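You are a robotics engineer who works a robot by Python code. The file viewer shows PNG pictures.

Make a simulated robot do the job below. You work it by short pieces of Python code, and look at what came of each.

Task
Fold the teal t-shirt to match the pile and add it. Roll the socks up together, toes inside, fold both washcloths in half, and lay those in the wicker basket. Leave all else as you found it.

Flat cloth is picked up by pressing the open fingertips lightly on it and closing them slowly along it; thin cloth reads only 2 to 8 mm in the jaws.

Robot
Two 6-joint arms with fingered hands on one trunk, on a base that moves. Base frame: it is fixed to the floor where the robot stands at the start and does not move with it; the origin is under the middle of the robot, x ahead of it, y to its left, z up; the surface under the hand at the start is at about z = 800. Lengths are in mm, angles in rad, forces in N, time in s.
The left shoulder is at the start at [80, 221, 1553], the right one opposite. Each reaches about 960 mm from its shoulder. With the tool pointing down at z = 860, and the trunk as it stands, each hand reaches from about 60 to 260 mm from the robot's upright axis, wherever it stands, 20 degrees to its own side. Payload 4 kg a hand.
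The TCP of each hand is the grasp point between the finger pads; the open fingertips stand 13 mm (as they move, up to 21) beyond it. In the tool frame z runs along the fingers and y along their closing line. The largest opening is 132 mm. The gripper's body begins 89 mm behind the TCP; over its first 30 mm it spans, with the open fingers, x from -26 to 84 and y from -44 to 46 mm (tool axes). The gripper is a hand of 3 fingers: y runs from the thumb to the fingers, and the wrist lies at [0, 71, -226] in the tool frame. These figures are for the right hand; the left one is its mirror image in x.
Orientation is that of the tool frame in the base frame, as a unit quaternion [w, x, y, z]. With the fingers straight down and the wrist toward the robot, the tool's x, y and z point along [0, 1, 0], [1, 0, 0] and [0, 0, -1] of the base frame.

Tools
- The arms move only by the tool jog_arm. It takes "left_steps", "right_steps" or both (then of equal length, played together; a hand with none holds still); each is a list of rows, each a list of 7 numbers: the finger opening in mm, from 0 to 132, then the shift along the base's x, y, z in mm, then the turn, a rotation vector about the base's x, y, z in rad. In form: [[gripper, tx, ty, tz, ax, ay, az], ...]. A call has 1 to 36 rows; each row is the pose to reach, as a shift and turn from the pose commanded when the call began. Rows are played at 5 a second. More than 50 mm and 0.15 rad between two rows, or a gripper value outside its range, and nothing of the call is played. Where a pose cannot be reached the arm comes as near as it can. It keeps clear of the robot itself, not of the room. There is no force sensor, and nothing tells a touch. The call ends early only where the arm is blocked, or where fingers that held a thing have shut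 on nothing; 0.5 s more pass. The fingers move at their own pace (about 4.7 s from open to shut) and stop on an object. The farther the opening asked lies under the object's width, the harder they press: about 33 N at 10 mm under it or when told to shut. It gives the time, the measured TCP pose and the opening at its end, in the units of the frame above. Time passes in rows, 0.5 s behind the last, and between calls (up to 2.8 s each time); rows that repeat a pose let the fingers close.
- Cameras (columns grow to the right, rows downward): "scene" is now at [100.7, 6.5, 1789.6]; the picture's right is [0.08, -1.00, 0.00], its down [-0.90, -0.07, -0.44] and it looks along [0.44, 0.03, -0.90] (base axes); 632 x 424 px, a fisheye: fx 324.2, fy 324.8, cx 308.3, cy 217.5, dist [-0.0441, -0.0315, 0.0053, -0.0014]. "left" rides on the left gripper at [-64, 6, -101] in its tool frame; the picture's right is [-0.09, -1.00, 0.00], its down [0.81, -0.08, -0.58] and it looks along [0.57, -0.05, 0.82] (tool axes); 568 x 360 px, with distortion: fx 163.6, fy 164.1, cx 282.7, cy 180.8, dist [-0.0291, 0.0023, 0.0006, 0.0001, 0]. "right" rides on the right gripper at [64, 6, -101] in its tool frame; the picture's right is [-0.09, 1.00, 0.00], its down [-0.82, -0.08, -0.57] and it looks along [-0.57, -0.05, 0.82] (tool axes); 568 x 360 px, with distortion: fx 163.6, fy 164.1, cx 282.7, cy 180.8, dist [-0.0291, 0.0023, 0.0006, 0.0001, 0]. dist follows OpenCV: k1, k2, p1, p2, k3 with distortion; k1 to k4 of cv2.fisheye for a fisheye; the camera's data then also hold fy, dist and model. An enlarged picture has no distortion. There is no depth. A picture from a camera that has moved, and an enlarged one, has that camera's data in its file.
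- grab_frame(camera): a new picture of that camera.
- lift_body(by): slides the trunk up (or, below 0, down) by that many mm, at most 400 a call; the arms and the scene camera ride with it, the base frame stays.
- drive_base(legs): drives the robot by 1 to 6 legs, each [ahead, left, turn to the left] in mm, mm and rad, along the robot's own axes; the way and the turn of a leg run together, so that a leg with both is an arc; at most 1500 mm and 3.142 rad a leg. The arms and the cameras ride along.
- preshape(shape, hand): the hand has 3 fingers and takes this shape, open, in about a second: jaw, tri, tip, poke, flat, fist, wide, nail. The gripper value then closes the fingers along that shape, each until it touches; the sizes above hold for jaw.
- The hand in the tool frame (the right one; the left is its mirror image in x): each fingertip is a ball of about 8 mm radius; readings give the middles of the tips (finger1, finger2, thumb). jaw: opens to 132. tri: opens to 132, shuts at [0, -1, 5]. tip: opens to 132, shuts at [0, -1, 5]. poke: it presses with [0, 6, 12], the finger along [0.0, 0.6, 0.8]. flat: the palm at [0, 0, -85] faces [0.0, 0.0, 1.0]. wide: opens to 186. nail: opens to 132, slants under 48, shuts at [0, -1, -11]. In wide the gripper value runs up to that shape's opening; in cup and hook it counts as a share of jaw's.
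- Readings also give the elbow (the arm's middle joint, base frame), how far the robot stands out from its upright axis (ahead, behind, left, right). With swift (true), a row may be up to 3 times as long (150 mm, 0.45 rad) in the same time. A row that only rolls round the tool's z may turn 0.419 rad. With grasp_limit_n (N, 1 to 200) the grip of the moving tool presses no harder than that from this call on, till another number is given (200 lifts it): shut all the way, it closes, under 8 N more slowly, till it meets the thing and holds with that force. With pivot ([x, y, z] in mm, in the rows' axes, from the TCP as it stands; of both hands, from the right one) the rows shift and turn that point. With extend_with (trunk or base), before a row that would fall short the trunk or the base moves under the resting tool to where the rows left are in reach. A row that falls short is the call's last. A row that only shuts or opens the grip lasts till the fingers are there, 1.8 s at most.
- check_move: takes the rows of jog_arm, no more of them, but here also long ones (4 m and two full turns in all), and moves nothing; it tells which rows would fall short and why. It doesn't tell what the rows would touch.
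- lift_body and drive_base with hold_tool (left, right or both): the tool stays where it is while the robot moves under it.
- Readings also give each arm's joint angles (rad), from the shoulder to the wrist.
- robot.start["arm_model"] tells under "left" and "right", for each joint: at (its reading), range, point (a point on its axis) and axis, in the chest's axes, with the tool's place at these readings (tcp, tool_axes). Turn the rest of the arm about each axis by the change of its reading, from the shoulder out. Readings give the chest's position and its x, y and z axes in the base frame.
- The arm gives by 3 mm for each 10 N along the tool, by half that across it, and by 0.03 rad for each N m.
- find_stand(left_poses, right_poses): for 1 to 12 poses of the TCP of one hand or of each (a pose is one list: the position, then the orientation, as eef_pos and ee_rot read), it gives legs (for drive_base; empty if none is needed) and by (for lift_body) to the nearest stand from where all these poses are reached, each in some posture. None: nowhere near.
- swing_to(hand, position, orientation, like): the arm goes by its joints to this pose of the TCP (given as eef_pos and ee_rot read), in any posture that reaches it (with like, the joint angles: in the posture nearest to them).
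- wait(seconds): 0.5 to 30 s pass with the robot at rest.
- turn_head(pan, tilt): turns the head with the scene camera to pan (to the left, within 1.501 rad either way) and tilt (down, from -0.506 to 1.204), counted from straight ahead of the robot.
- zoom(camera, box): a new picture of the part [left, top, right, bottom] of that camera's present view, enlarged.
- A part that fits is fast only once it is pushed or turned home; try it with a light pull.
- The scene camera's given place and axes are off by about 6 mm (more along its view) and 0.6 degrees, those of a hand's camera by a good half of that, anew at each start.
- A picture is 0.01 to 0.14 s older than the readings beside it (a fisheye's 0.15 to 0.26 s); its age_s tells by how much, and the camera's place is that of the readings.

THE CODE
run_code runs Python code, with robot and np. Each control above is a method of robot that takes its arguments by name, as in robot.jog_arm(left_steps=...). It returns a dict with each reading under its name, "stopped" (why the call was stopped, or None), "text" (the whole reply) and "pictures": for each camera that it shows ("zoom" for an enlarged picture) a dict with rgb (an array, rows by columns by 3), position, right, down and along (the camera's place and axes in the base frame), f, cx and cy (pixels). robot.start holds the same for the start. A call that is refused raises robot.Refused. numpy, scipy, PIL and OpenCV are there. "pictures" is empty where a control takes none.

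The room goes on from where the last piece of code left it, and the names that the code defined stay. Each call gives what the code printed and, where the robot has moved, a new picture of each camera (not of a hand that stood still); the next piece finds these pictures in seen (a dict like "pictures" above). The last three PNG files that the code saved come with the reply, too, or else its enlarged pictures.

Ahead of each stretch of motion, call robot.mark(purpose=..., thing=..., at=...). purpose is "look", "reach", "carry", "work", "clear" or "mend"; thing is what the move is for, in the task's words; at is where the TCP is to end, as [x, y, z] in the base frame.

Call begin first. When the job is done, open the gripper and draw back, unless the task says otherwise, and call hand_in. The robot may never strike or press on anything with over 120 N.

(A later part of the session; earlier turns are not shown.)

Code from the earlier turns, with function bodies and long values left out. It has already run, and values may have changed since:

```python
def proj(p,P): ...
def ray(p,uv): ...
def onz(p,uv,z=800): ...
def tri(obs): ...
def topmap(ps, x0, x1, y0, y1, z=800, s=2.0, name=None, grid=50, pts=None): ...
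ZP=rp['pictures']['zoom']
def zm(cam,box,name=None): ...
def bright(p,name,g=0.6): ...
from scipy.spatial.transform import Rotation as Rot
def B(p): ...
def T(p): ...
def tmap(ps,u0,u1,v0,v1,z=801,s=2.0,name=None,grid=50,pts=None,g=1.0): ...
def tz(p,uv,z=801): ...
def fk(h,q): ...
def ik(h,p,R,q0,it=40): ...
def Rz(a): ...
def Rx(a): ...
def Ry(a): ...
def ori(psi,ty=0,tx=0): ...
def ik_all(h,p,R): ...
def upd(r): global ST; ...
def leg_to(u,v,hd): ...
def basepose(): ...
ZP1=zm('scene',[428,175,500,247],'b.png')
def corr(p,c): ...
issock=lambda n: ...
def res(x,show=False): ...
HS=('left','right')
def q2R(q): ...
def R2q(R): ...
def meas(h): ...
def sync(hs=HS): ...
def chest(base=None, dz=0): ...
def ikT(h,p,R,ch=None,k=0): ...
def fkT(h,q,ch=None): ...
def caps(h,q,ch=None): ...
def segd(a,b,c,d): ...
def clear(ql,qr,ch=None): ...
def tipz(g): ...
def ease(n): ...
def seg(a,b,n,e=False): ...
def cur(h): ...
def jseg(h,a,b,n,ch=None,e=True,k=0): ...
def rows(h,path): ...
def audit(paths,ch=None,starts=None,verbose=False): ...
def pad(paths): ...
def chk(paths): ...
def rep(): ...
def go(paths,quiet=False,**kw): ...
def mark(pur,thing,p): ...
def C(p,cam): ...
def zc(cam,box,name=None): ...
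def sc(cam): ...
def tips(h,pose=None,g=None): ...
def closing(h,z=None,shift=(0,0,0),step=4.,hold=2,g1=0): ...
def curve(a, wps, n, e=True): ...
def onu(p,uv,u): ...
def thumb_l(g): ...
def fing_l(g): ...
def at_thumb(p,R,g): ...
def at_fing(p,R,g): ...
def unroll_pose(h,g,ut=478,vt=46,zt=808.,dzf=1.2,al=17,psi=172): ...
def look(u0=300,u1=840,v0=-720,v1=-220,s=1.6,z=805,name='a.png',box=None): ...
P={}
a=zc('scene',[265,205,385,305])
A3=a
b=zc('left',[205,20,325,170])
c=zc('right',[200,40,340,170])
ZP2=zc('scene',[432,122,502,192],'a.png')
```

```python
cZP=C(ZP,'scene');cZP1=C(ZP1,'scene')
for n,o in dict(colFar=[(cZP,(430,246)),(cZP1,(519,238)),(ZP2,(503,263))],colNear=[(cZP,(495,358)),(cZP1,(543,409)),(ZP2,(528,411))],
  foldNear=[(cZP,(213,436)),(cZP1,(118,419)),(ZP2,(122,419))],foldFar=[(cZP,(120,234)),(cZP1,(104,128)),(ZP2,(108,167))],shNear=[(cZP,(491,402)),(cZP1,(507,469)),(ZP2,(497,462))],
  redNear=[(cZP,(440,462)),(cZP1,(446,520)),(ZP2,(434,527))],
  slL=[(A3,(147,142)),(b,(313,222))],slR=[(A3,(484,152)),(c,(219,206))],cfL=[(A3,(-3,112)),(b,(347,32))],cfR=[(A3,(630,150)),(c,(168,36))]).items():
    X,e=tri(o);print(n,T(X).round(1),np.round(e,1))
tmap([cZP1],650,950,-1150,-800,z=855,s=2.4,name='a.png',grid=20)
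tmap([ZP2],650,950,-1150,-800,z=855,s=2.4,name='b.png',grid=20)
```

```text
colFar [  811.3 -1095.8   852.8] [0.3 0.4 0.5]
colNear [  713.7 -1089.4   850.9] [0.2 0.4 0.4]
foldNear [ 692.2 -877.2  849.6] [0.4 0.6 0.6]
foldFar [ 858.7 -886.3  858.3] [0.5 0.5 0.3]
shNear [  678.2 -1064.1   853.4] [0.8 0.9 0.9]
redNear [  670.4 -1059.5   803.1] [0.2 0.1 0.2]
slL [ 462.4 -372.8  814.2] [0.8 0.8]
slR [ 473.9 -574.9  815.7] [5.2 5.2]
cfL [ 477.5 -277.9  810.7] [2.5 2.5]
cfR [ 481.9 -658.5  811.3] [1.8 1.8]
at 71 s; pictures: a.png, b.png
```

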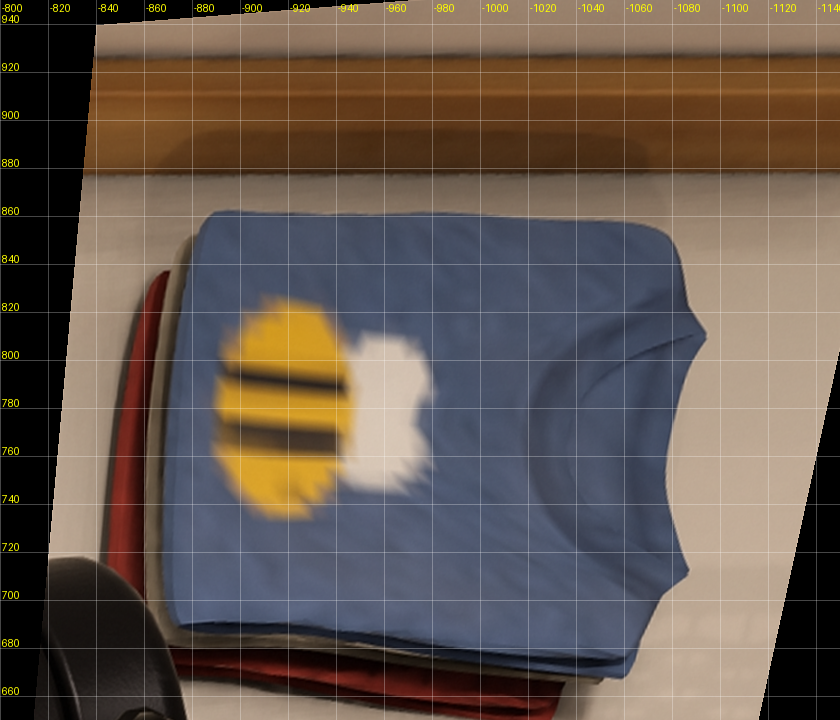

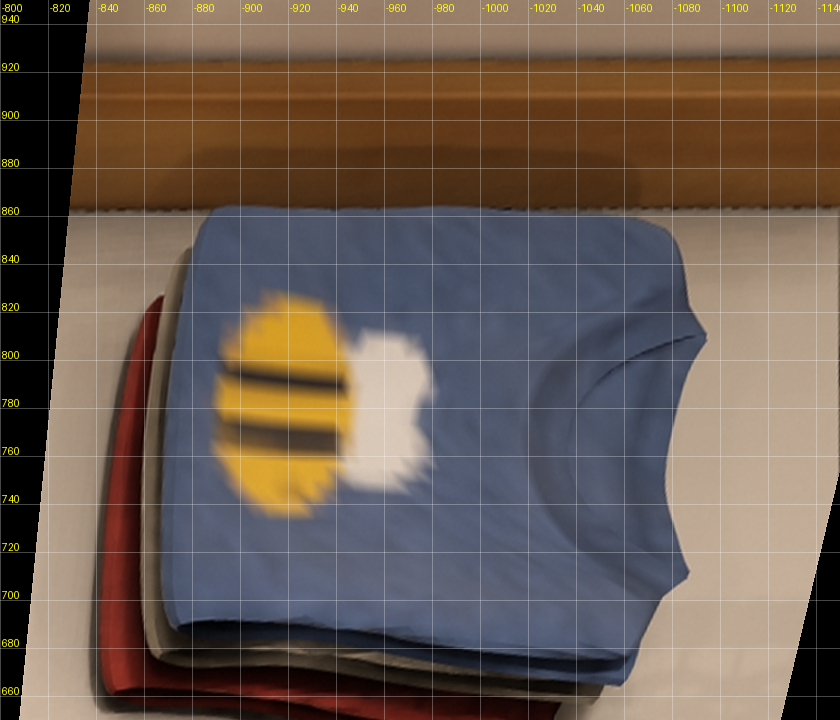

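```python
def evalset(poses,ch):
    # poses: list of dict h->(p,R)
    mg=9;cl=999;j6=9
    for d in poses:
        q={}
        for h in d:
            s=ikT(h,d[h][0],d[h][1],ch)
            if s is None:return None
            q[h]=s[0];mg=min(mg,s[1].min());j6=min(j6,abs(s[0][5]))
        if len(q)==2:cl=min(cl,clear(q['left'],q['right'],ch))
    return mg,cl,j6
def flap(sg,tn,tf,pf=165):
    N,F=('right','left') if sg>0 else('left','right');vc=-461
    out=[]
    for (un,ln,zn,pn,lf,zf) in((452,104,819,172,148,814),(430,30,880,150,90,875),(405,-58,825,125,28,825)):
        out.append({N:((un,vc+sg*ln,zn),Rx(sg*tn)@ori(sg*pn)),F:((700,vc+sg*lf,zf),Rx(-sg*tf)@ori(-sg*pf))})
    return out
for tn,tf in((0,0),(15,0),(25,0),(25,10),(35,10)):
  for dz in(0,-60):
    for bu in(100,140):
      row=[]
      for dv in(0,50,100,150):
        e=evalset(flap(1,tn,tf),chest((bu,-461+dv,0),dz));row.append('   none     ' if e is None else '%.2f %4.0f %.1f'%e)
      print(tn,tf,dz,bu,' | '.join(row))
```

```text
0 0 0 100 0.24  -56 0.9 | 0.33  -32 0.9 | 0.45   -9 1.0 | 0.44   13 1.0
0 0 0 140 0.17  -53 0.9 | 0.27  -26 1.0 | 0.40   -2 1.0 | 0.39   21 1.0
0 0 -60 100 0.10  -49 1.1 | 0.20  -27 1.1 | 0.32   -6 1.1 | 0.28   13 1.1
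0 0 -60 140 0.04  -41 1.1 | 0.14  -18 1.1 | 0.26    4 1.2 | 0.22   24 1.2
15 0 0 100 0.44    1 0.9 | 0.49   25 0.9 | 0.43   48 1.0 | 0.38   69 0.9
15 0 0 140 0.44    5 0.9 | 0.44   31 1.0 | 0.37   55 1.0 | 0.33   77 0.9
15 0 -60 100 0.32    4 1.1 | 0.34   27 1.1 | 0.27   49 1.1 | 0.22   67 1.1
15 0 -60 140 0.29   10 1.1 | 0.28   35 1.1 | 0.21   56 1.2 | 0.16   69 1.1
25 0 0 100 0.44   39 0.9 | 0.46   63 0.9 | 0.41   86 0.8 | 0.39  101 0.8
25 0 0 140 0.45   43 0.9 | 0.41   69 0.9 | 0.36   91 0.8 | 0.33  102 0.7
25 0 -60 100 0.37   38 1.1 | 0.30   61 1.0 | 0.25   79 1.0 | 0.22   91 0.9
25 0 -60 140 0.31   41 1.1 | 0.24   63 1.0 | 0.19   81 1.0 | 0.15   93 0.9
25 10 0 100 0.33   58 0.9 | 0.46   83 0.9 | 0.41  107 0.8 | 0.39  123 0.8
25 10 0 140 0.34   60 0.9 | 0.41   87 0.9 | 0.36  113 0.8 | 0.33  125 0.7
25 10 -60 100 0.31   58 1.0 | 0.30   81 1.0 | 0.25  101 1.0 | 0.22  115 0.9
25 10 -60 140 0.31   59 1.1 | 0.24   81 1.0 | 0.19  103 1.0 | 0.15  117 0.9
35 10 0 100 0.33   95 0.7 | 0.47  120 0.7 | 0.43  136 0.6 | 0.34  146 0.6
35 10 0 140 0.34   97 0.7 | 0.41  122 0.7 | 0.38  136 0.6 | 0.36  147 0.6
35 10 -60 100 0.31   80 0.9 | 0.30  101 0.8 | 0.26  121 0.8 | 0.25  135 0.8
35 10 -60 140 0.30   78 0.9 | 0.24  101 0.8 | 0.20  122 0.8 | 0.19  136 0.8
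at 71 s; pictures: none, as the robot has not moved
```

```python
def lowz(h,w):
    p,R,g=w;y=g/2
    pts=np.array([[12,y+8,5],[-12,y+8,5],[0,-y-8.7,4],[12,34+y*.62,-22],[-12,34+y*.62,-22],[0,-34-y*.62,-22]]);rr=np.array([8,8,8,10,10,10])
    return ((pts@R.T+p)[:,2]-rr).min()
def level(R0_,g,dzf=0.,axis=None):
    # tilt about the level axis across the closing line so that thumb and lower finger stand level
    y=R0_[:,1];ax=np.cross([0,0,1],y);ax/=np.linalg.norm(ax)
    def f(b_):
        R=Rot.from_rotvec(ax*np.radians(b_)).as_matrix()@R0_
        return abs(min((R@(fing_l(g)+[s*12,0,0]))[2] for s in(1,-1))-(R@thumb_l(g))[2]-dzf),R
    return min((f(b_) for b_ in np.linspace(-25,25,501)),key=lambda t:t[0])[1]
sync()
BU=115;dB=np.array([BU-basepose()[0],-461-basepose()[1],0])
Rn=level(Rx(28)@ori(172),36);Rf=level(ori(-135),34)
wn=at_thumb((478,-359,813.5),Rn,36);wf=at_thumb((713,-307,808),Rf,34)
print(tips('right',wn[:2],36).round(1),tips('left',wf[:2],34).round(1))
pre={'right':(wn[0]+[0,0,50]-dB,Rn,36),'left':(wf[0]+[0,0,55]-dB,Rf,34)}
P={h:jseg(h,cur(h),pre[h],20) for h in HS}
for h in HS:
    P[h]=[(p+[0,0,22*np.sin(np.pi*(i+1)/20)],R,g) for i,(p,R,g) in enumerate(P[h])]
    print([(np.round(w[0]).tolist(),round(lowz(h,w))) for w in P[h][1::3]])
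audit(P);chk(P)
```

```text
[[ 424.5 -362.5  813.3]
 [ 428.5 -341.6  824.4]
 [ 477.8 -359.   813.5]] [[ 686.  -351.   807.8]
 [ 669.  -334.   807.8]
 [ 712.9 -307.1  808. ]]
[([310.0, -347.0, 863.0], 815), ([335.0, -333.0, 847.0], 806), ([361.0, -326.0, 827.0], 795), ([396.0, -332.0, 817.0], 790), ([448.0, -338.0, 826.0], 805), ([504.0, -332.0, 848.0], 832), ([545.0, -320.0, 867.0], 855)]
[([300.0, -588.0, 853.0], 816), ([303.0, -580.0, 839.0], 806), ([299.0, -552.0, 822.0], 794), ([293.0, -501.0, 816.0], 794), ([292.0, -440.0, 828.0], 810), ([297.0, -387.0, 851.0], 836), ([302.0, -352.0, 870.0], 856)]
left n 20 step 21 mm 0.129 rad, dq 0.10, margin 0.33, |j6|min 1.35 bad []
right n 20 step 21 mm 0.088 rad, dq 0.10, margin 0.52, |j6|min 1.03 bad []
arm clearance -42 at 9
right hand would fall short: row 10, 11 (row 10: the arm would meet the other arm; short by 18.0 mm and 0.087 rad; another posture of the arm reaches the last pose; with extend_with the robot looks for a place from which the rows are in reach)
left fingertips at the last pose, as now bent (base frame): [[589.0, -174.0, 863.0], [610.0, -185.0, 863.0], [627.0, -129.0, 863.0]]
right fingertips at the last pose, as now bent (base frame): [[361.0, -266.0, 864.0], [359.0, -245.0, 875.0], [416.0, -247.0, 863.0]]
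at 71 s; pictures: scene
```

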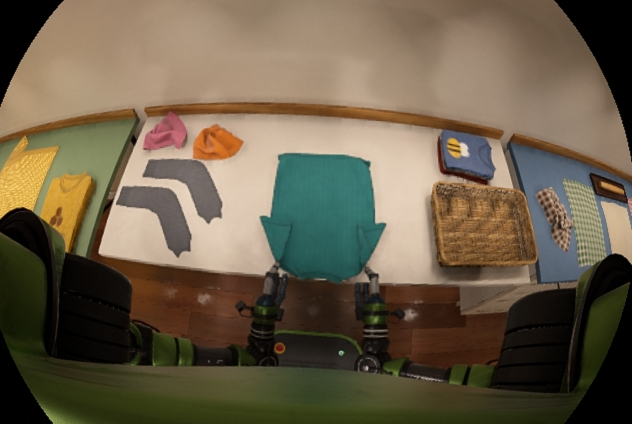

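```python
def sm(t): t=np.clip(t,0,1);return 0.35*t+0.65*(1-np.cos(np.pi*t))/2
def travel(h,a,b,n,arch=0,t0=0,t1=1,r0=0,r1=1,joint=False,ch=None,side=(0,0,0),g0=0,g1=1):
    out=[];rv=Rot.from_matrix(b[1]@a[1].T).as_rotvec()
    if joint:q0=ikT(h,a[0],a[1],ch)[0];q1=ikT(h,b[0],b[1],ch)[0]
    for i in range(1,n+1):
        t=i/n;s=sm((t-t0)/(t1-t0));k=np.clip((t-r0)/(r1-r0),0,1)
        p=np.array(a[0])+(np.array(b[0],float)-a[0])*s+(np.array([0,0,arch])+side)*np.sin(np.pi*t)
        R=fkT(h,q0+(q1-q0)*k,ch)[1] if joint and k<1 else Rot.from_rotvec(rv*k).as_matrix()@a[1]
        out.append((p,R,a[2]+(b[2]-a[2])*np.clip((t-g0)/(g1-g0),0,1)))
    return out
P={'left':travel('left',cur('left'),pre['left'],20,25,0,0.85,joint=True,side=(0,25,0)),'right':travel('right',cur('right'),pre['right'],20,20,0.3,1,joint=True)}
for h in HS:print([(np.round(w[0]).tolist(),round(lowz(h,w))) for w in P[h][1::3]])
audit(P);chk(P)
```

```text
[([310.0, -347.0, 875.0], 828), ([352.0, -331.0, 885.0], 847), ([409.0, -316.0, 891.0], 860), ([469.0, -307.0, 892.0], 865), ([517.0, -304.0, 888.0], 865), ([545.0, -309.0, 879.0], 861), ([545.0, -320.0, 867.0], 855)]
[([294.0, -587.0, 862.0], 827), ([294.0, -587.0, 870.0], 839), ([295.0, -568.0, 876.0], 849), ([297.0, -515.0, 880.0], 858), ([299.0, -447.0, 881.0], 862), ([301.0, -387.0, 877.0], 861), ([302.0, -352.0, 870.0], 856)]
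left n 20 step 21 mm 0.130 rad, dq 0.10, margin 0.30, |j6|min 1.35 bad []
right n 20 step 23 mm 0.082 rad, dq 0.09, margin 0.49, |j6|min 1.03 bad []
arm clearance 15 at 8
every row is in reach
left fingertips at the last pose, as now bent (base frame): [[589.0, -174.0, 863.0], [610.0, -185.0, 863.0], [627.0, -129.0, 863.0]]
right fingertips at the last pose, as now bent (base frame): [[361.0, -266.0, 864.0], [359.0, -245.0, 875.0], [416.0, -247.0, 863.0]]
at 71 s; pictures: scene
```

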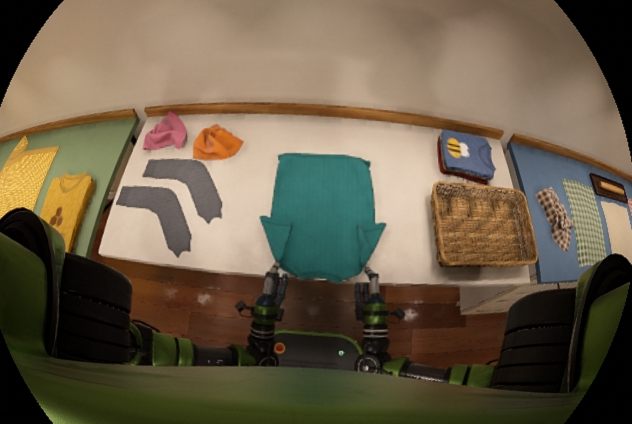

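```python
P={'left':travel('left',cur('left'),pre['left'],20,32,0,0.85,joint=True,side=(0,35,0)),'right':travel('right',cur('right'),pre['right'],20,20,0.38,1,joint=True)}
audit(P)
mark('reach','teal t-shirt',wn[0])
go(P,quiet=True)
def drive(u,v,hd=0,**kw):
    r=upd(robot.drive_base(legs=[leg_to(u,v,hd)],**kw));sync();print(r['stopped'],'base',basepose().round(3));return r
drive(BU,-461);rep()
S,Lc,Rc=sc('scene'),sc('left'),sc('right')
tmap([Lc],620,780,-400,-240,z=804,s=4,name='a.png',g=0.6,grid=20,pts=tips('left'))
tmap([Rc],340,540,-440,-240,z=814,s=3.2,name='b.png',g=0.6,grid=20,pts=tips('right'))
```

```text
left n 20 step 21 mm 0.130 rad, dq 0.11, margin 0.30, |j6|min 1.35 bad []
right n 20 step 26 mm 0.082 rad, dq 0.10, margin 0.47, |j6|min 1.03 bad []
arm clearance 21 at 17
["left joints allow a turn about the tool's z of: [0.698, -1.222]", "right joints allow a turn about the tool's z of: [1.571, -0.698]"]
None base [ 1.11366e+02 -4.66140e+02 -6.00000e-03]
left pos [ 687.1 -323.2  867.6] err [0. 0. 0.] rot err [0. 0. 0.] gap 34.2 [[-12.3, 26.2, 5.1], [11.8, 25.5, 5.0], [0.1, -26.8, 4.2]]
right pos [ 443.4 -356.3  870.1] err [0. 0. 0.] rot err [0. 0. 0.] gap 36.4 [[11.3, 26.5, 5.0], [-12.2, 26.2, 4.5], [0.6, -28.0, 3.5]]
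t 78.8 chest z 1447.4 base [ 1.11366e+02 -4.66140e+02 -6.00000e-03]
at 79 s; pictures: scene, right, left, a.png, b.png
```

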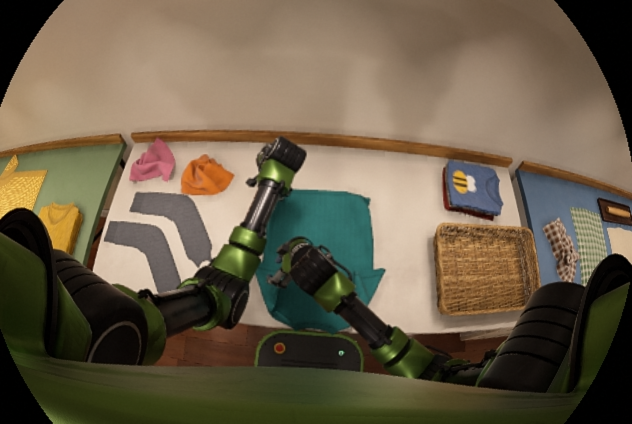

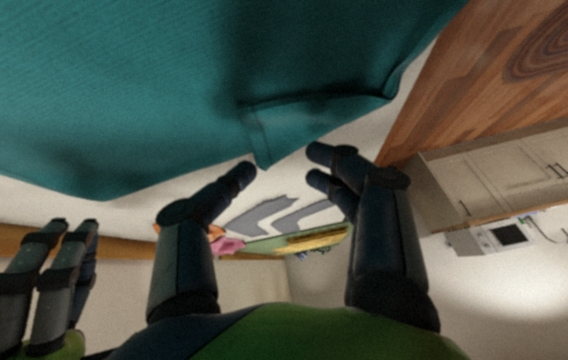

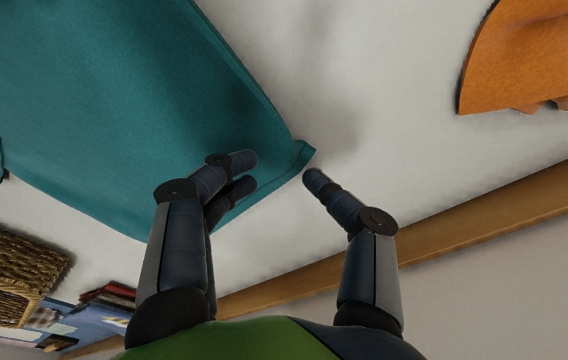

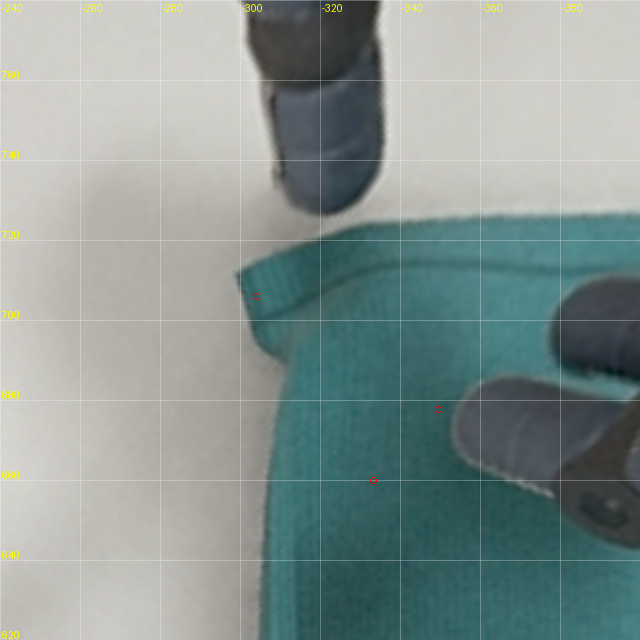

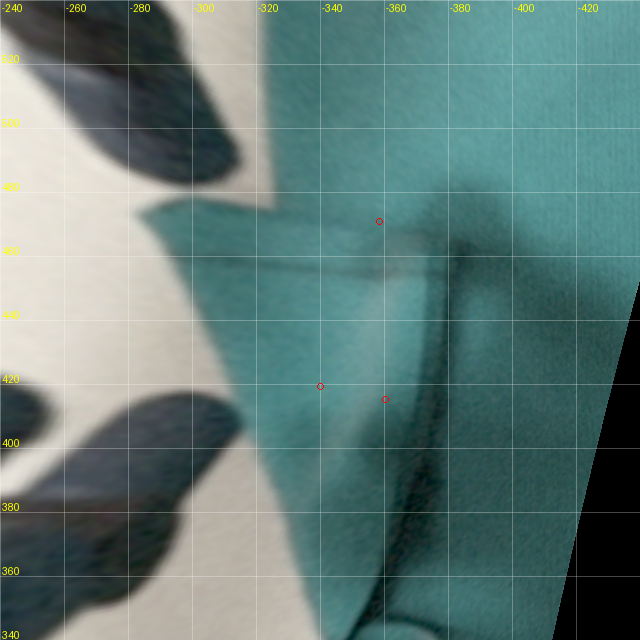

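```python
def close_keep(w,keep='fing',step=4.5,hold=2,dz=0):
    p,R,g=w;gs=list(np.arange(g-step,step*0.9,-step))+[0];out=[]
    for x in gs:
        d={'fing':1,'thumb':-1,'mid':0}[keep]*(g-x)/2
        out.append((p+R[:,1]*d+[0,0,dz*(g-x)/g],R,x))
    return out+[out[-1]]*hold
Rn=level(Rx(28)@ori(172),36);Rf=level(ori(-135),34)
wn=at_thumb((480,-361,813.3),Rn,36);wf=at_thumb((709,-305,807.7),Rf,34)
P={'right':seg(cur('right'),wn,5,True),'left':seg(cur('left'),wf,5,True)}
go(P);print(tips('right').round(1),tips('left').round(1))
c=zc('right',[190,100,370,260]);bright(c,'c.png',0.55)
b=zc('left',[200,100,380,260]);bright(b,'b.png',0.55)
```

```text
["left joints allow a turn about the tool's z of: [0.698, -5.236]", "right joints allow a turn about the tool's z of: [1.396, -0.698]"]
left pos [ 692.  -323.3  815.5] err [ 1.1 -0.2  3.3] rot err [0.001 0.001 0.001] gap 35.6 [[-12.2, 24.7, 4.8], [11.8, 25.5, 5.0], [0.0, -25.9, 3.6]]
right pos [ 454.2 -359.4  820.3] err [0.3 0.2 0.2] rot err [ 0.003 -0.001 -0.001] gap 36.0 [[12.4, 26.2, 4.5], [-12.2, 26.2, 4.5], [0.6, -28.0, 3.5]]
t 80.8 chest z 1447.5 base [ 1.11366e+02 -4.66140e+02 -6.00000e-03]
[[ 426.1 -364.8  813.8]
 [ 430.2 -343.5  825.2]
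 [ 481.5 -361.7  813.5]] [[ 665.8 -332.2  811.2]
 [ 682.2 -349.7  811. ]
 [ 710.2 -305.   811.4]]
at 81 s; pictures: scene, right, left, c.png, b.png
```

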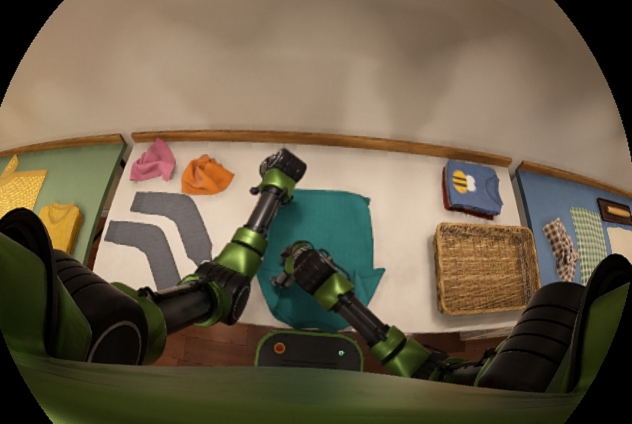

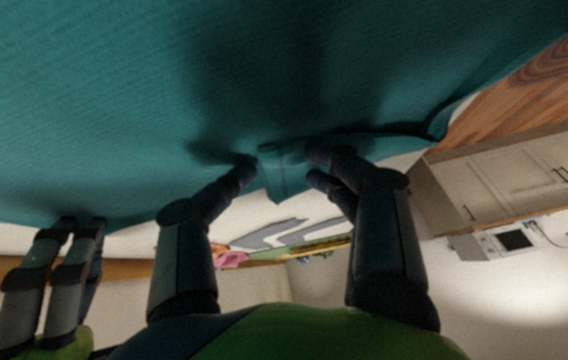

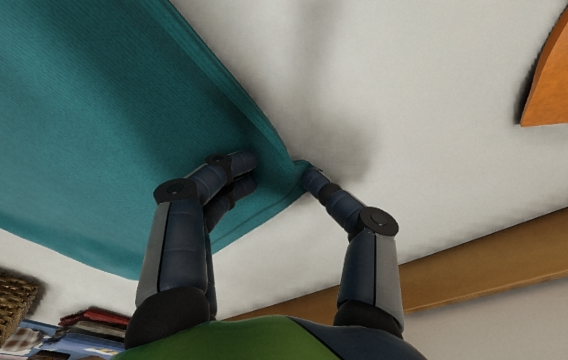

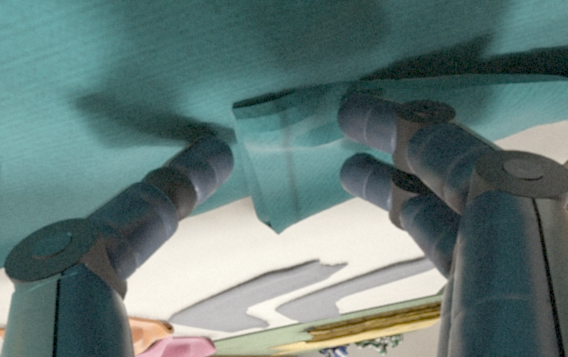

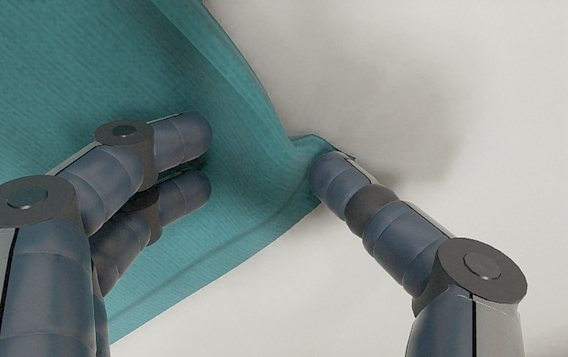

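```python
P={'right':close_keep(cur('right'),'fing',dz=-1.5),'left':close_keep(cur('left'),'fing',dz=0.5)}
go(P)
c=zc('right',[190,100,370,260]);bright(c,'c.png',0.55)
b=zc('left',[200,100,380,260]);bright(b,'b.png',0.55)
```

```text
["left joints allow a turn about the tool's z of: [0.873, -5.236]", "right joints allow a turn about the tool's z of: [1.047, -0.698]"]
left pos [ 679.3 -335.   813.1] err [0.4 0.1 0.1] rot err [-0.001  0.005  0.001] gap 11.5 [[-12.9, 6.9, 3.1], [12.2, 7.3, 1.7], [0.0, -4.3, -2.6]]
right pos [ 437.7 -357.9  821.1] err [ 1.5 -0.5  0.3] rot err [ 0.003 -0.001 -0.001] gap 7.9 [[11.5, 7.2, 2.6], [-11.5, 7.4, 3.0], [-0.1, -3.3, -0.8]]
t 82.9 chest z 1447.4 base [ 1.11366e+02 -4.66140e+02 -6.00000e-03]
at 83 s; pictures: scene, right, left, c.png, b.png
```

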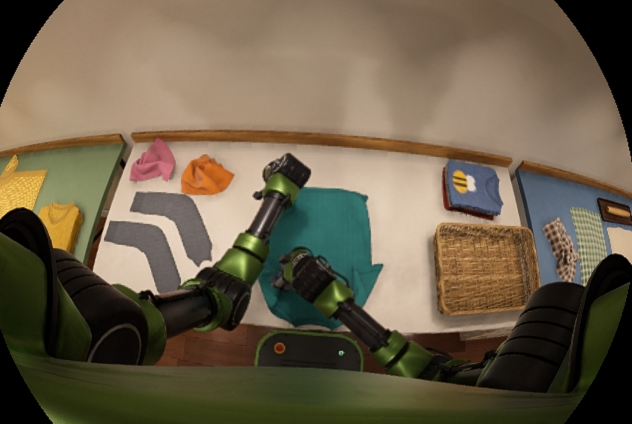

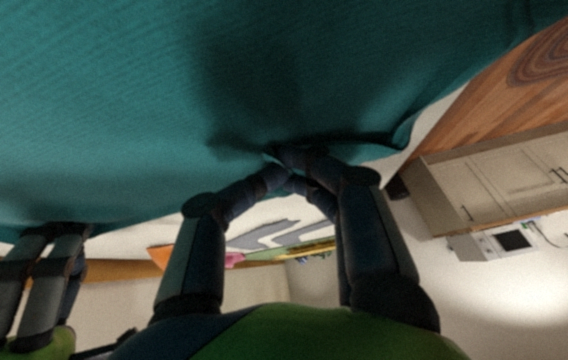

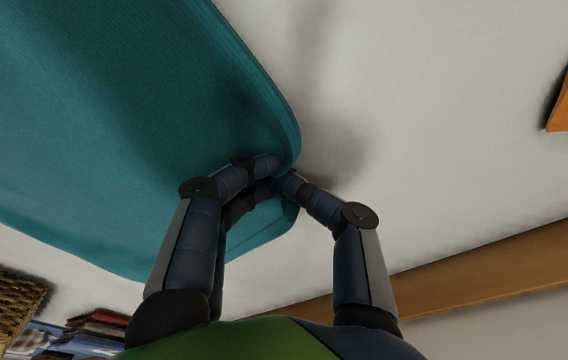

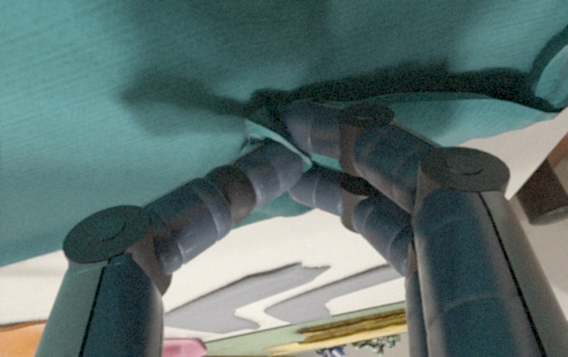

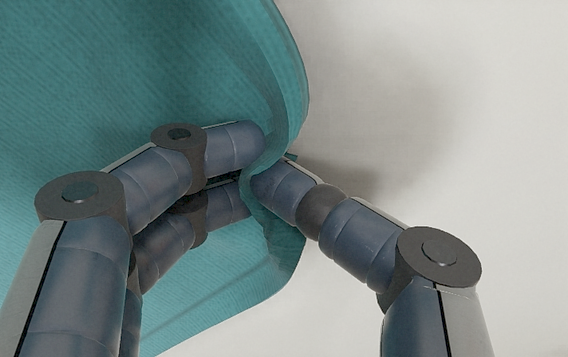

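```python
a=look(260,800,-720,-220,s=1.8)
```

```text
at 83 s; pictures: a.png
```

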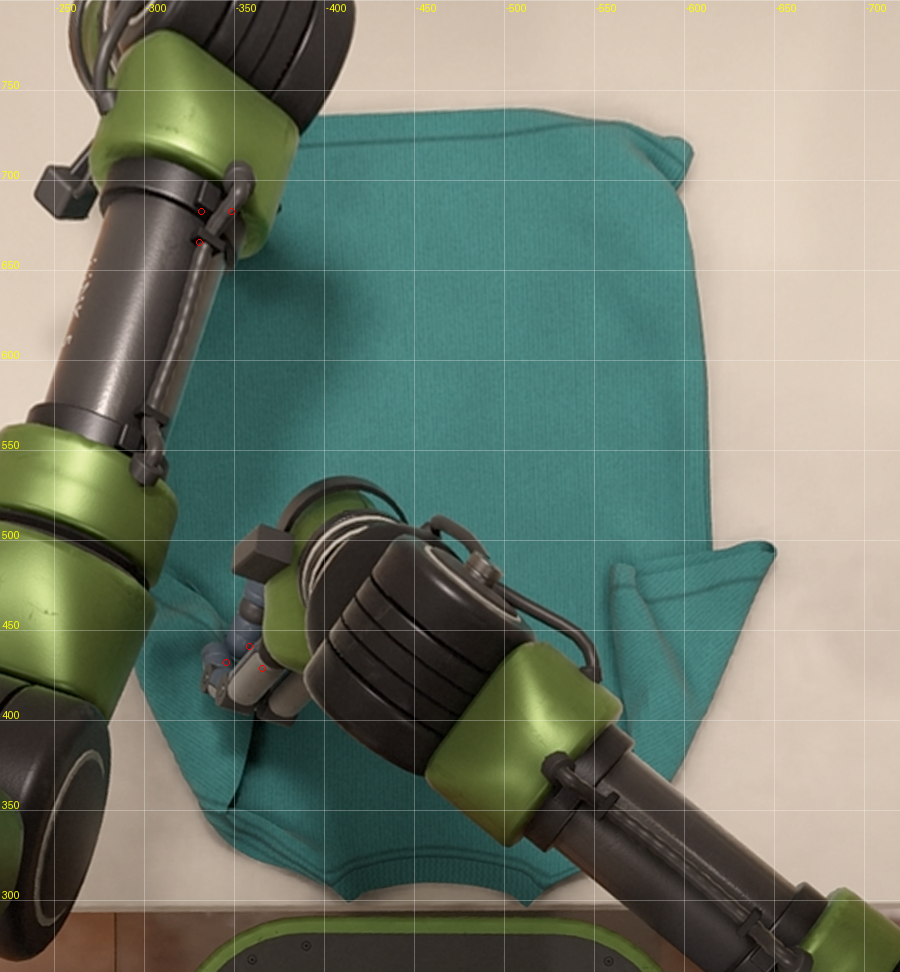

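```python
a=cur('right');b_=cur('left')
P={'right':curve(a,[((432,-372,875),Rx(28)@ori(165),0),((412,-430,888),Rx(25)@ori(145),0),((394,-478,850),Rx(20)@ori(130),0),((391,-488,830),Rx(18)@ori(128),0)],16),
   'left':curve(b_,[((684,-338,842),ori(-130),0),((690,-362,856),Rx(5)@ori(-125),0),((696,-388,842),Rx(12)@ori(-125),0),((698,-396,828),Rx(14)@ori(-125),0)],16)}
audit(P);chk(P)
mark('work','teal t-shirt',P['right'][-1][0])
go(P)
a=look(260,800,-720,-220,s=1.8)
```

```text
left n 16 step 9 mm 0.034 rad, dq 0.06, margin 0.52, |j6|min 1.25 bad []
right n 16 step 17 mm 0.076 rad, dq 0.07, margin 0.47, |j6|min 0.94 bad []
arm clearance 25 at 3
every row is in reach
left fingertips at the last pose, as now bent (base frame): [[767.0, -188.0, 825.0], [790.0, -195.0, 823.0], [783.0, -182.0, 831.0]]
right fingertips at the last pose, as now bent (base frame): [[500.0, -364.0, 827.0], [514.0, -345.0, 832.0], [515.0, -361.0, 831.0]]
["left joints allow a turn about the tool's z of: [1.222, -0.698]", "right joints allow a turn about the tool's z of: [0.873, -1.396]"]
left pos [ 698.5 -396.5  827.7] err [ 0.5 -0.5 -0.3] rot err [-0.002 -0.    -0.   ] gap 11.2 [[-12.9, 6.9, 3.1], [12.2, 7.3, 1.7], [0.0, -4.3, -2.6]]
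right pos [ 392.6 -489.2  830.2] err [ 1.6 -1.2  0.2] rot err [-0.003 -0.003 -0.003] gap 7.9 [[11.5, 7.2, 2.6], [-12.6, 6.2, 3.5], [-0.1, -3.3, -0.8]]
t 86.8 chest z 1447.4 base [ 1.11366e+02 -4.66140e+02 -6.00000e-03]
at 87 s; pictures: scene, right, left, a.png
```

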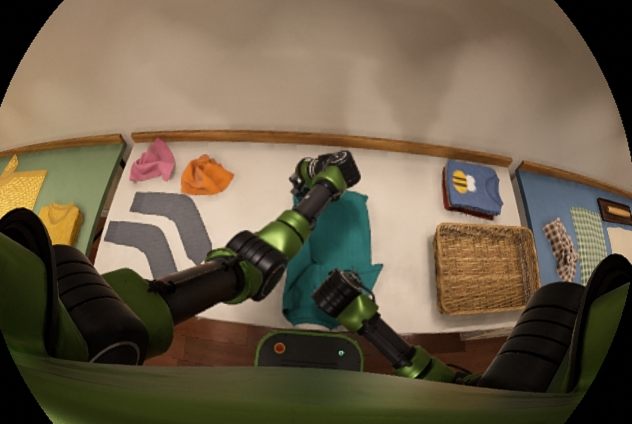

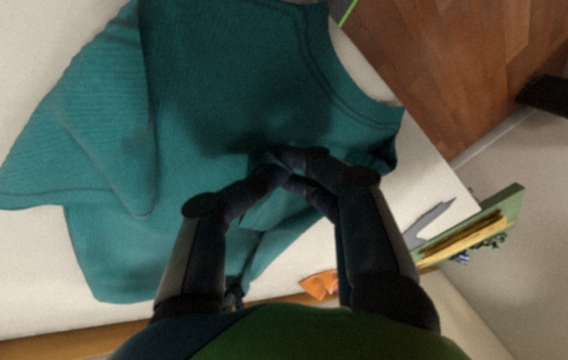

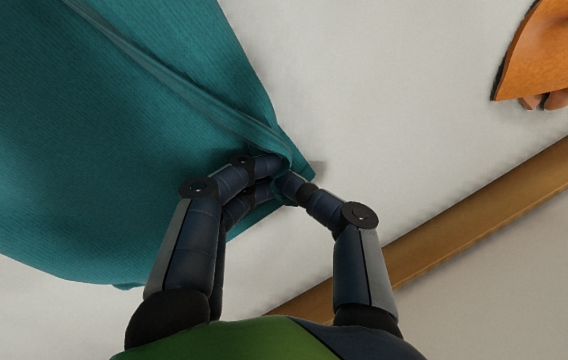

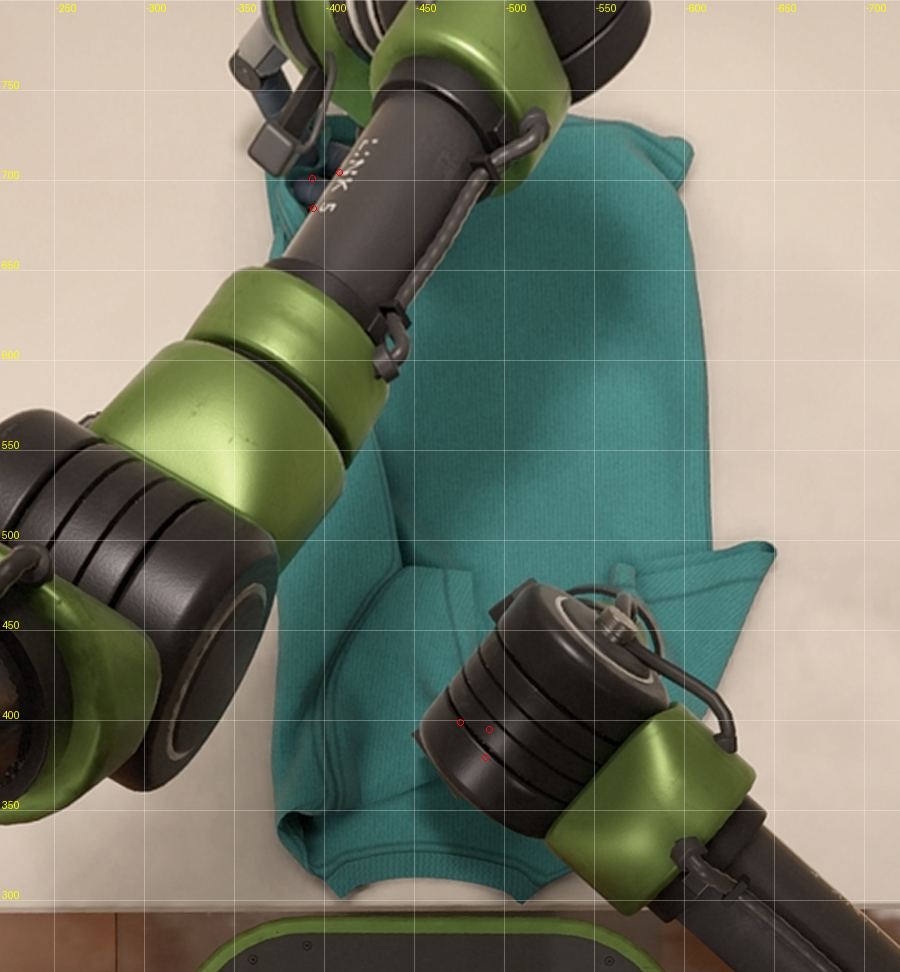

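```python
Lc=sc('left')
tmap([Lc],520,780,-520,-300,z=806,s=3,name='a.png',g=0.6,grid=20,pts=tips('left'))
b=zc('left',[200,90,380,250]);bright(b,'b.png',0.55)
c=zc('right',[200,80,420,280]);bright(c,'c.png',0.55)
```

```text
at 87 s; pictures: a.png, b.png, c.png
```

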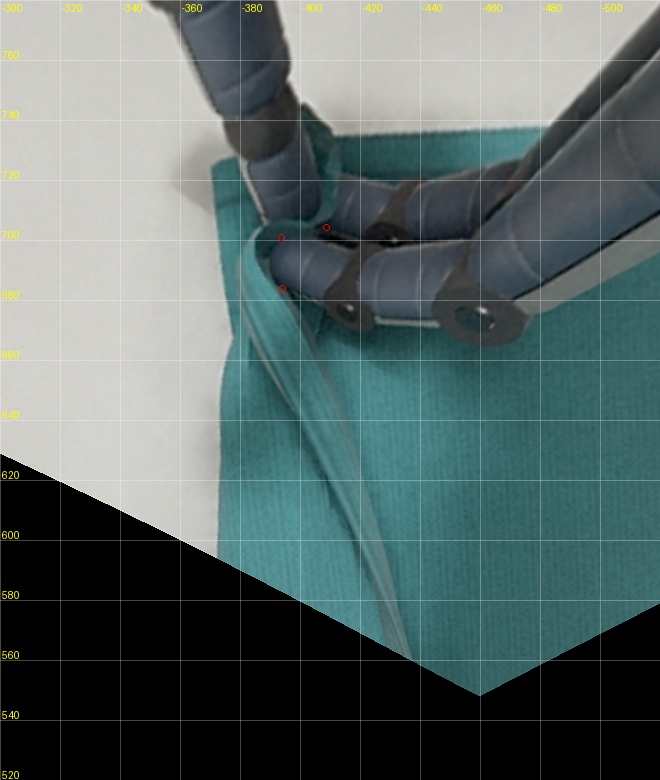

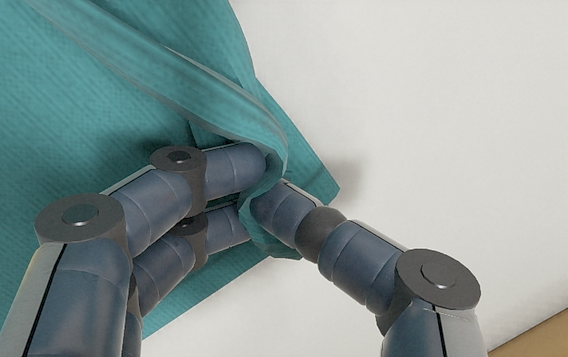

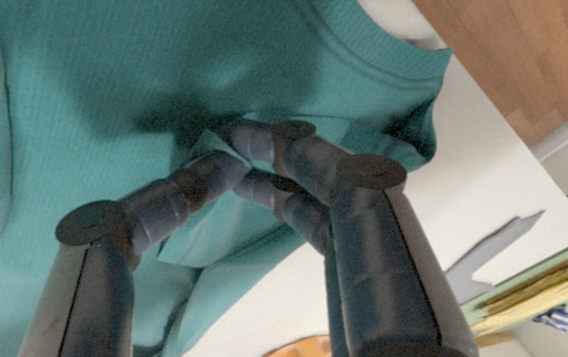

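```python
a=cur('right');b_=cur('left')
r1=(a[0]+[2,-4,-4],a[1],30);l1=(b_[0]+[0,-6,-3],b_[1],30)
Rn=level(Rx(-28)@ori(-172),36);Rf=level(ori(135),28)
wn=at_thumb((500,-574,813.3),Rn,36);wf=at_thumb((718,-603,807.7),Rf,28)
r2=(r1[0]+[10,-16,45],a[1],30);l2=(l1[0]+[0,-8,48],b_[1],32)
pn=(wn[0]+[0,0,52],Rn,36);pf=(wf[0]+[0,0,52],Rf,28)
P={'right':seg(a,r1,5)+seg(r1,r2,3)+travel('right',r2,pf,16,10,0,0.8,side=(0,-60,0)),
   'left':seg(b_,l1,5)+seg(l1,l2,3)+travel('left',l2,pn,16,5,0.1,1,side=(-40,40,0),r0=0,r1=0.8)}
audit(P);chk(P)
```

```text
left n 24 step 26 mm 0.085 rad, dq 0.15, margin 0.43, |j6|min 1.00 bad []
right n 24 step 34 mm 0.020 rad, dq 0.10, margin 0.42, |j6|min 1.33 bad []
arm clearance 16 at 23
every row is in reach
left fingertips at the last pose, as now bent (base frame): [[605.0, -415.0, 865.0], [615.0, -434.0, 877.0], [620.0, -418.0, 873.0]]
right fingertips at the last pose, as now bent (base frame): [[827.0, -375.0, 862.0], [840.0, -354.0, 862.0], [842.0, -369.0, 866.0]]
at 87 s; pictures: scene
```

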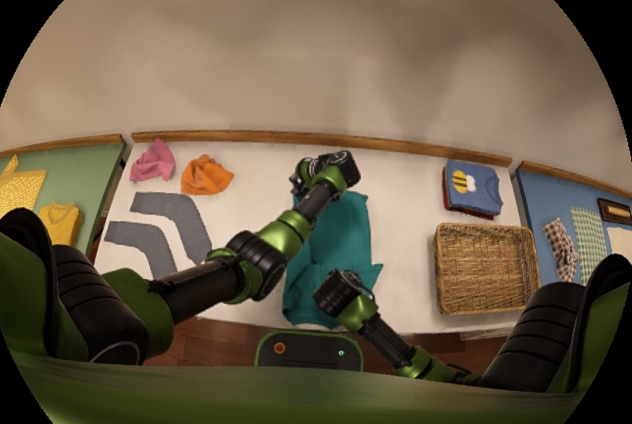

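```python
mark('clear','teal t-shirt',r2[0]);go({h:P[h][:8] for h in HS},quiet=True)
mark('reach','teal t-shirt',wf[0]);go({h:P[h][8:] for h in HS})
Lc,Rc=sc('left'),sc('right')
tmap([Rc],620,780,-660,-500,z=806,s=4,name='a.png',g=0.6,grid=20,pts=tips('right'))
c=zc('right',[190,90,350,250]);bright(c,'c.png',0.55)
b=zc('left',[190,60,400,220]);bright(b,'b.png',0.55)
```

```text
["left joints allow a turn about the tool's z of: [1.222, -2.094]", "right joints allow a turn about the tool's z of: [0.698, -1.222]"]
["left joints allow a turn about the tool's z of: [0.698, -0.873]", "right joints allow a turn about the tool's z of: [1.222, -0.873]"]
left pos [ 474.3 -575.1  872. ] err [ 0.4  0.2 -0.1] rot err [ 0.001 -0.003  0.002] gap 34.6 [[-12.0, 25.0, 5.0], [12.2, 25.3, 5.1], [0.6, -26.1, 3.5]]
right pos [ 702.9 -587.3  864.9] err [ 0.8 -0.3  0.7] rot err [ 0.004  0.002 -0.005] gap 28.1 [[12.0, 21.7, 5.3], [-11.9, 21.1, 5.3], [-0.4, -22.8, 3.7]]
t 94.3 chest z 1447.4 base [ 1.11366e+02 -4.66140e+02 -6.00000e-03]
at 94 s; pictures: scene, right, left, a.png, c.png, b.png
```

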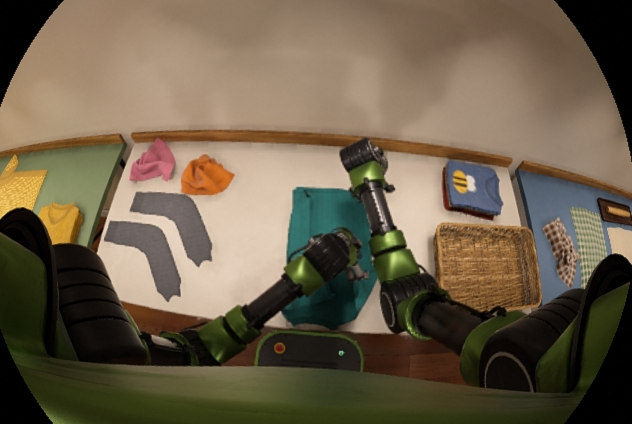

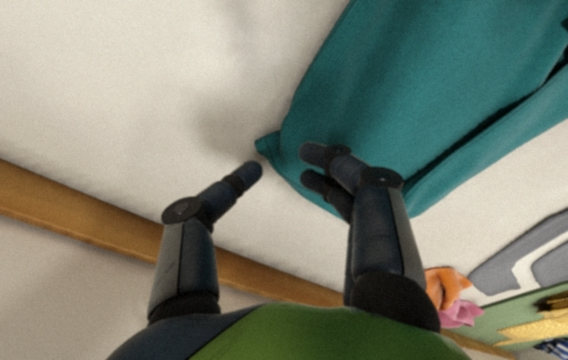

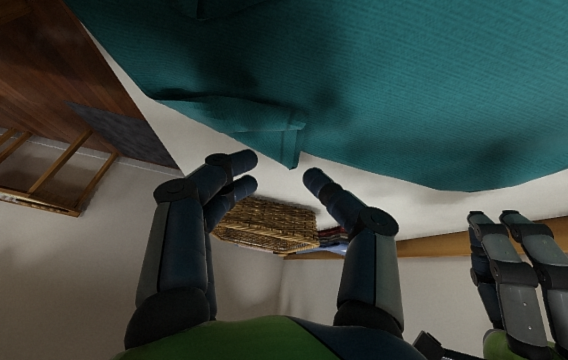

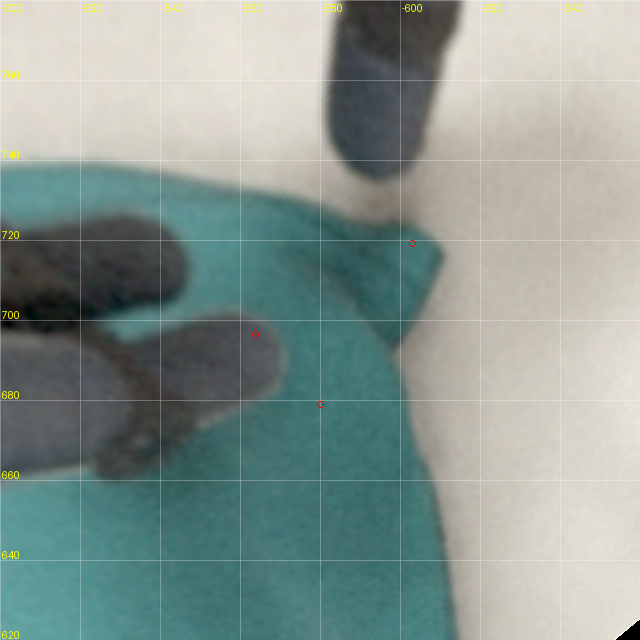

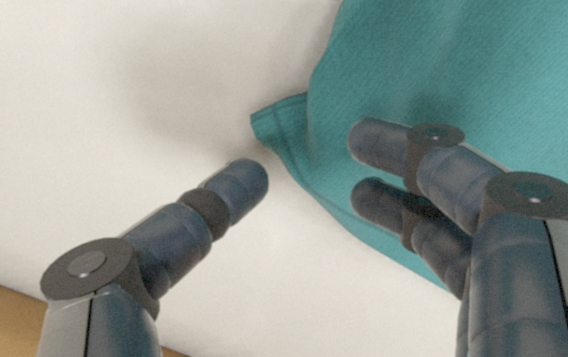

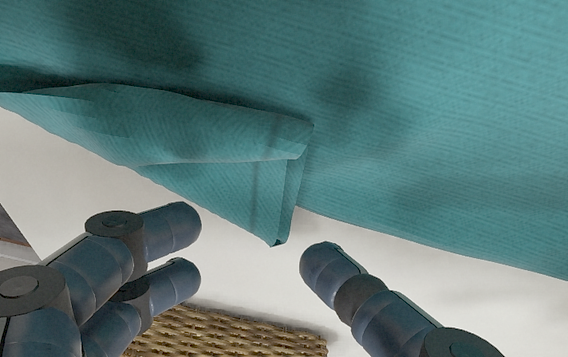

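```python
print(tz(b,[(312,122),(298,157),(277,245),(200,98)],815).round(0))
Rf=level(ori(135),26)
wn=at_thumb((501,-573,813.3),Rn,36);wf=at_thumb((719,-611,807.2),Rf,26)
P={'left':seg(cur('left'),wn,5,True),'right':seg(cur('right'),wf,5,True)}
go(P,quiet=True);print(tips('right').round(1),tips('left').round(1))
c=zc('right',[190,100,370,260]);bright(c,'c.png',0.55)
b=zc('left',[200,100,380,260]);bright(b,'b.png',0.55)
```

```text
[[ 483. -559.  815.]
 [ 483. -577.  815.]
 [ 493. -647.  815.]
 [ 440. -563.  815.]]
["left joints allow a turn about the tool's z of: [0.524, -0.873]", "right joints allow a turn about the tool's z of: [1.92, -0.873]"]
[[ 682.1 -589.8  810.9]
 [ 699.4 -572.   811.2]
 [ 720.9 -611.3  809.9]] [[ 448.3 -569.6  813. ]
 [ 452.  -590.7  824.1]
 [ 500.8 -573.5  814. ]]
at 96 s; pictures: scene, right, left, c.png, b.png
```

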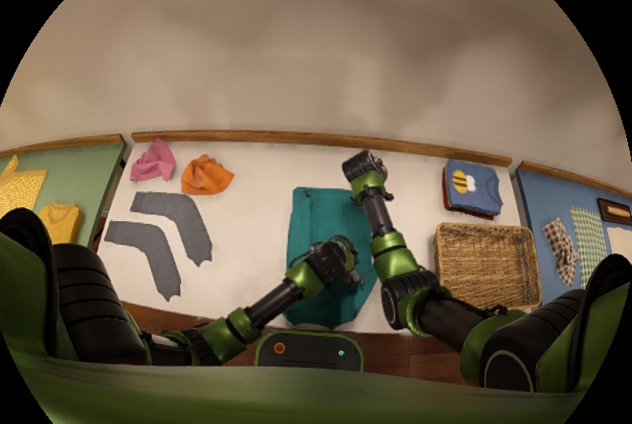

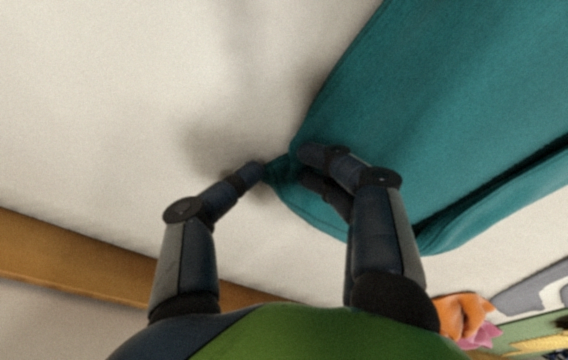

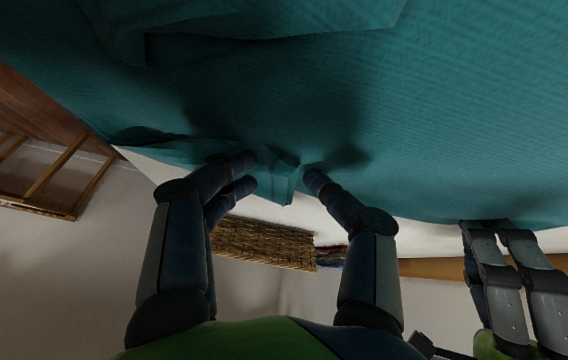

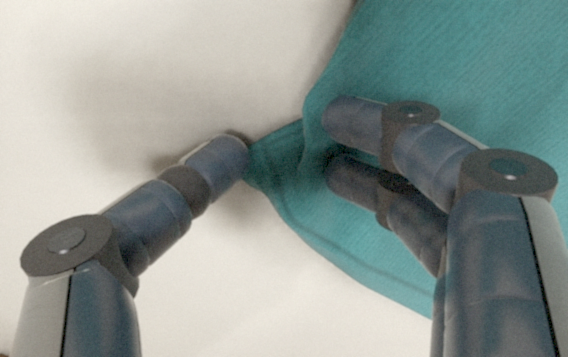

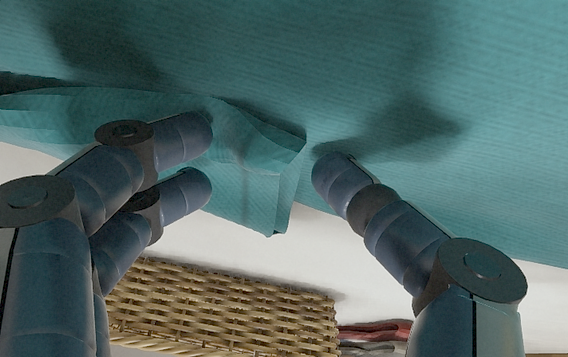

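```python
def lagg(path,g0,k=1):
    gs=[g0]*k+[w[2] for w in path];return [(w[0],w[1],g) for w,g in zip(path,gs)]
P={'left':lagg(close_keep(cur('left'),'fing',dz=-1.0,hold=3),36),'right':lagg(close_keep(cur('right'),'fing',dz=0.5,hold=3),26)}
go(P)
c=zc('right',[190,100,370,260]);bright(c,'c.png',0.55)
b=zc('left',[200,100,380,260]);bright(b,'b.png',0.55)
a=look(260,800,-720,-220,s=1.8)
```

```text
["left joints allow a turn about the tool's z of: [0.698, -0.873]", "right joints allow a turn about the tool's z of: [5.236, -0.873]"]
left pos [ 457.4 -576.2  820.9] err [ 0.2  0.3 -0.4] rot err [ 0.001 -0.003  0.002] gap 4.3 [[-12.3, 8.7, 4.2], [12.5, 0.4, 0.1], [0.2, 0.0, -2.0]]
right pos [ 695.6 -587.2  813.4] err [ 1.1 -0.7  0.9] rot err [ 0.004  0.002 -0.005] gap 9.0 [[12.3, 1.4, -0.2], [-11.6, 8.3, 2.9], [0.0, -3.5, -2.0]]
t 98.6 chest z 1447.4 base [ 1.11366e+02 -4.66140e+02 -6.00000e-03]
at 99 s; pictures: scene, right, left, c.png, b.png, a.png
```

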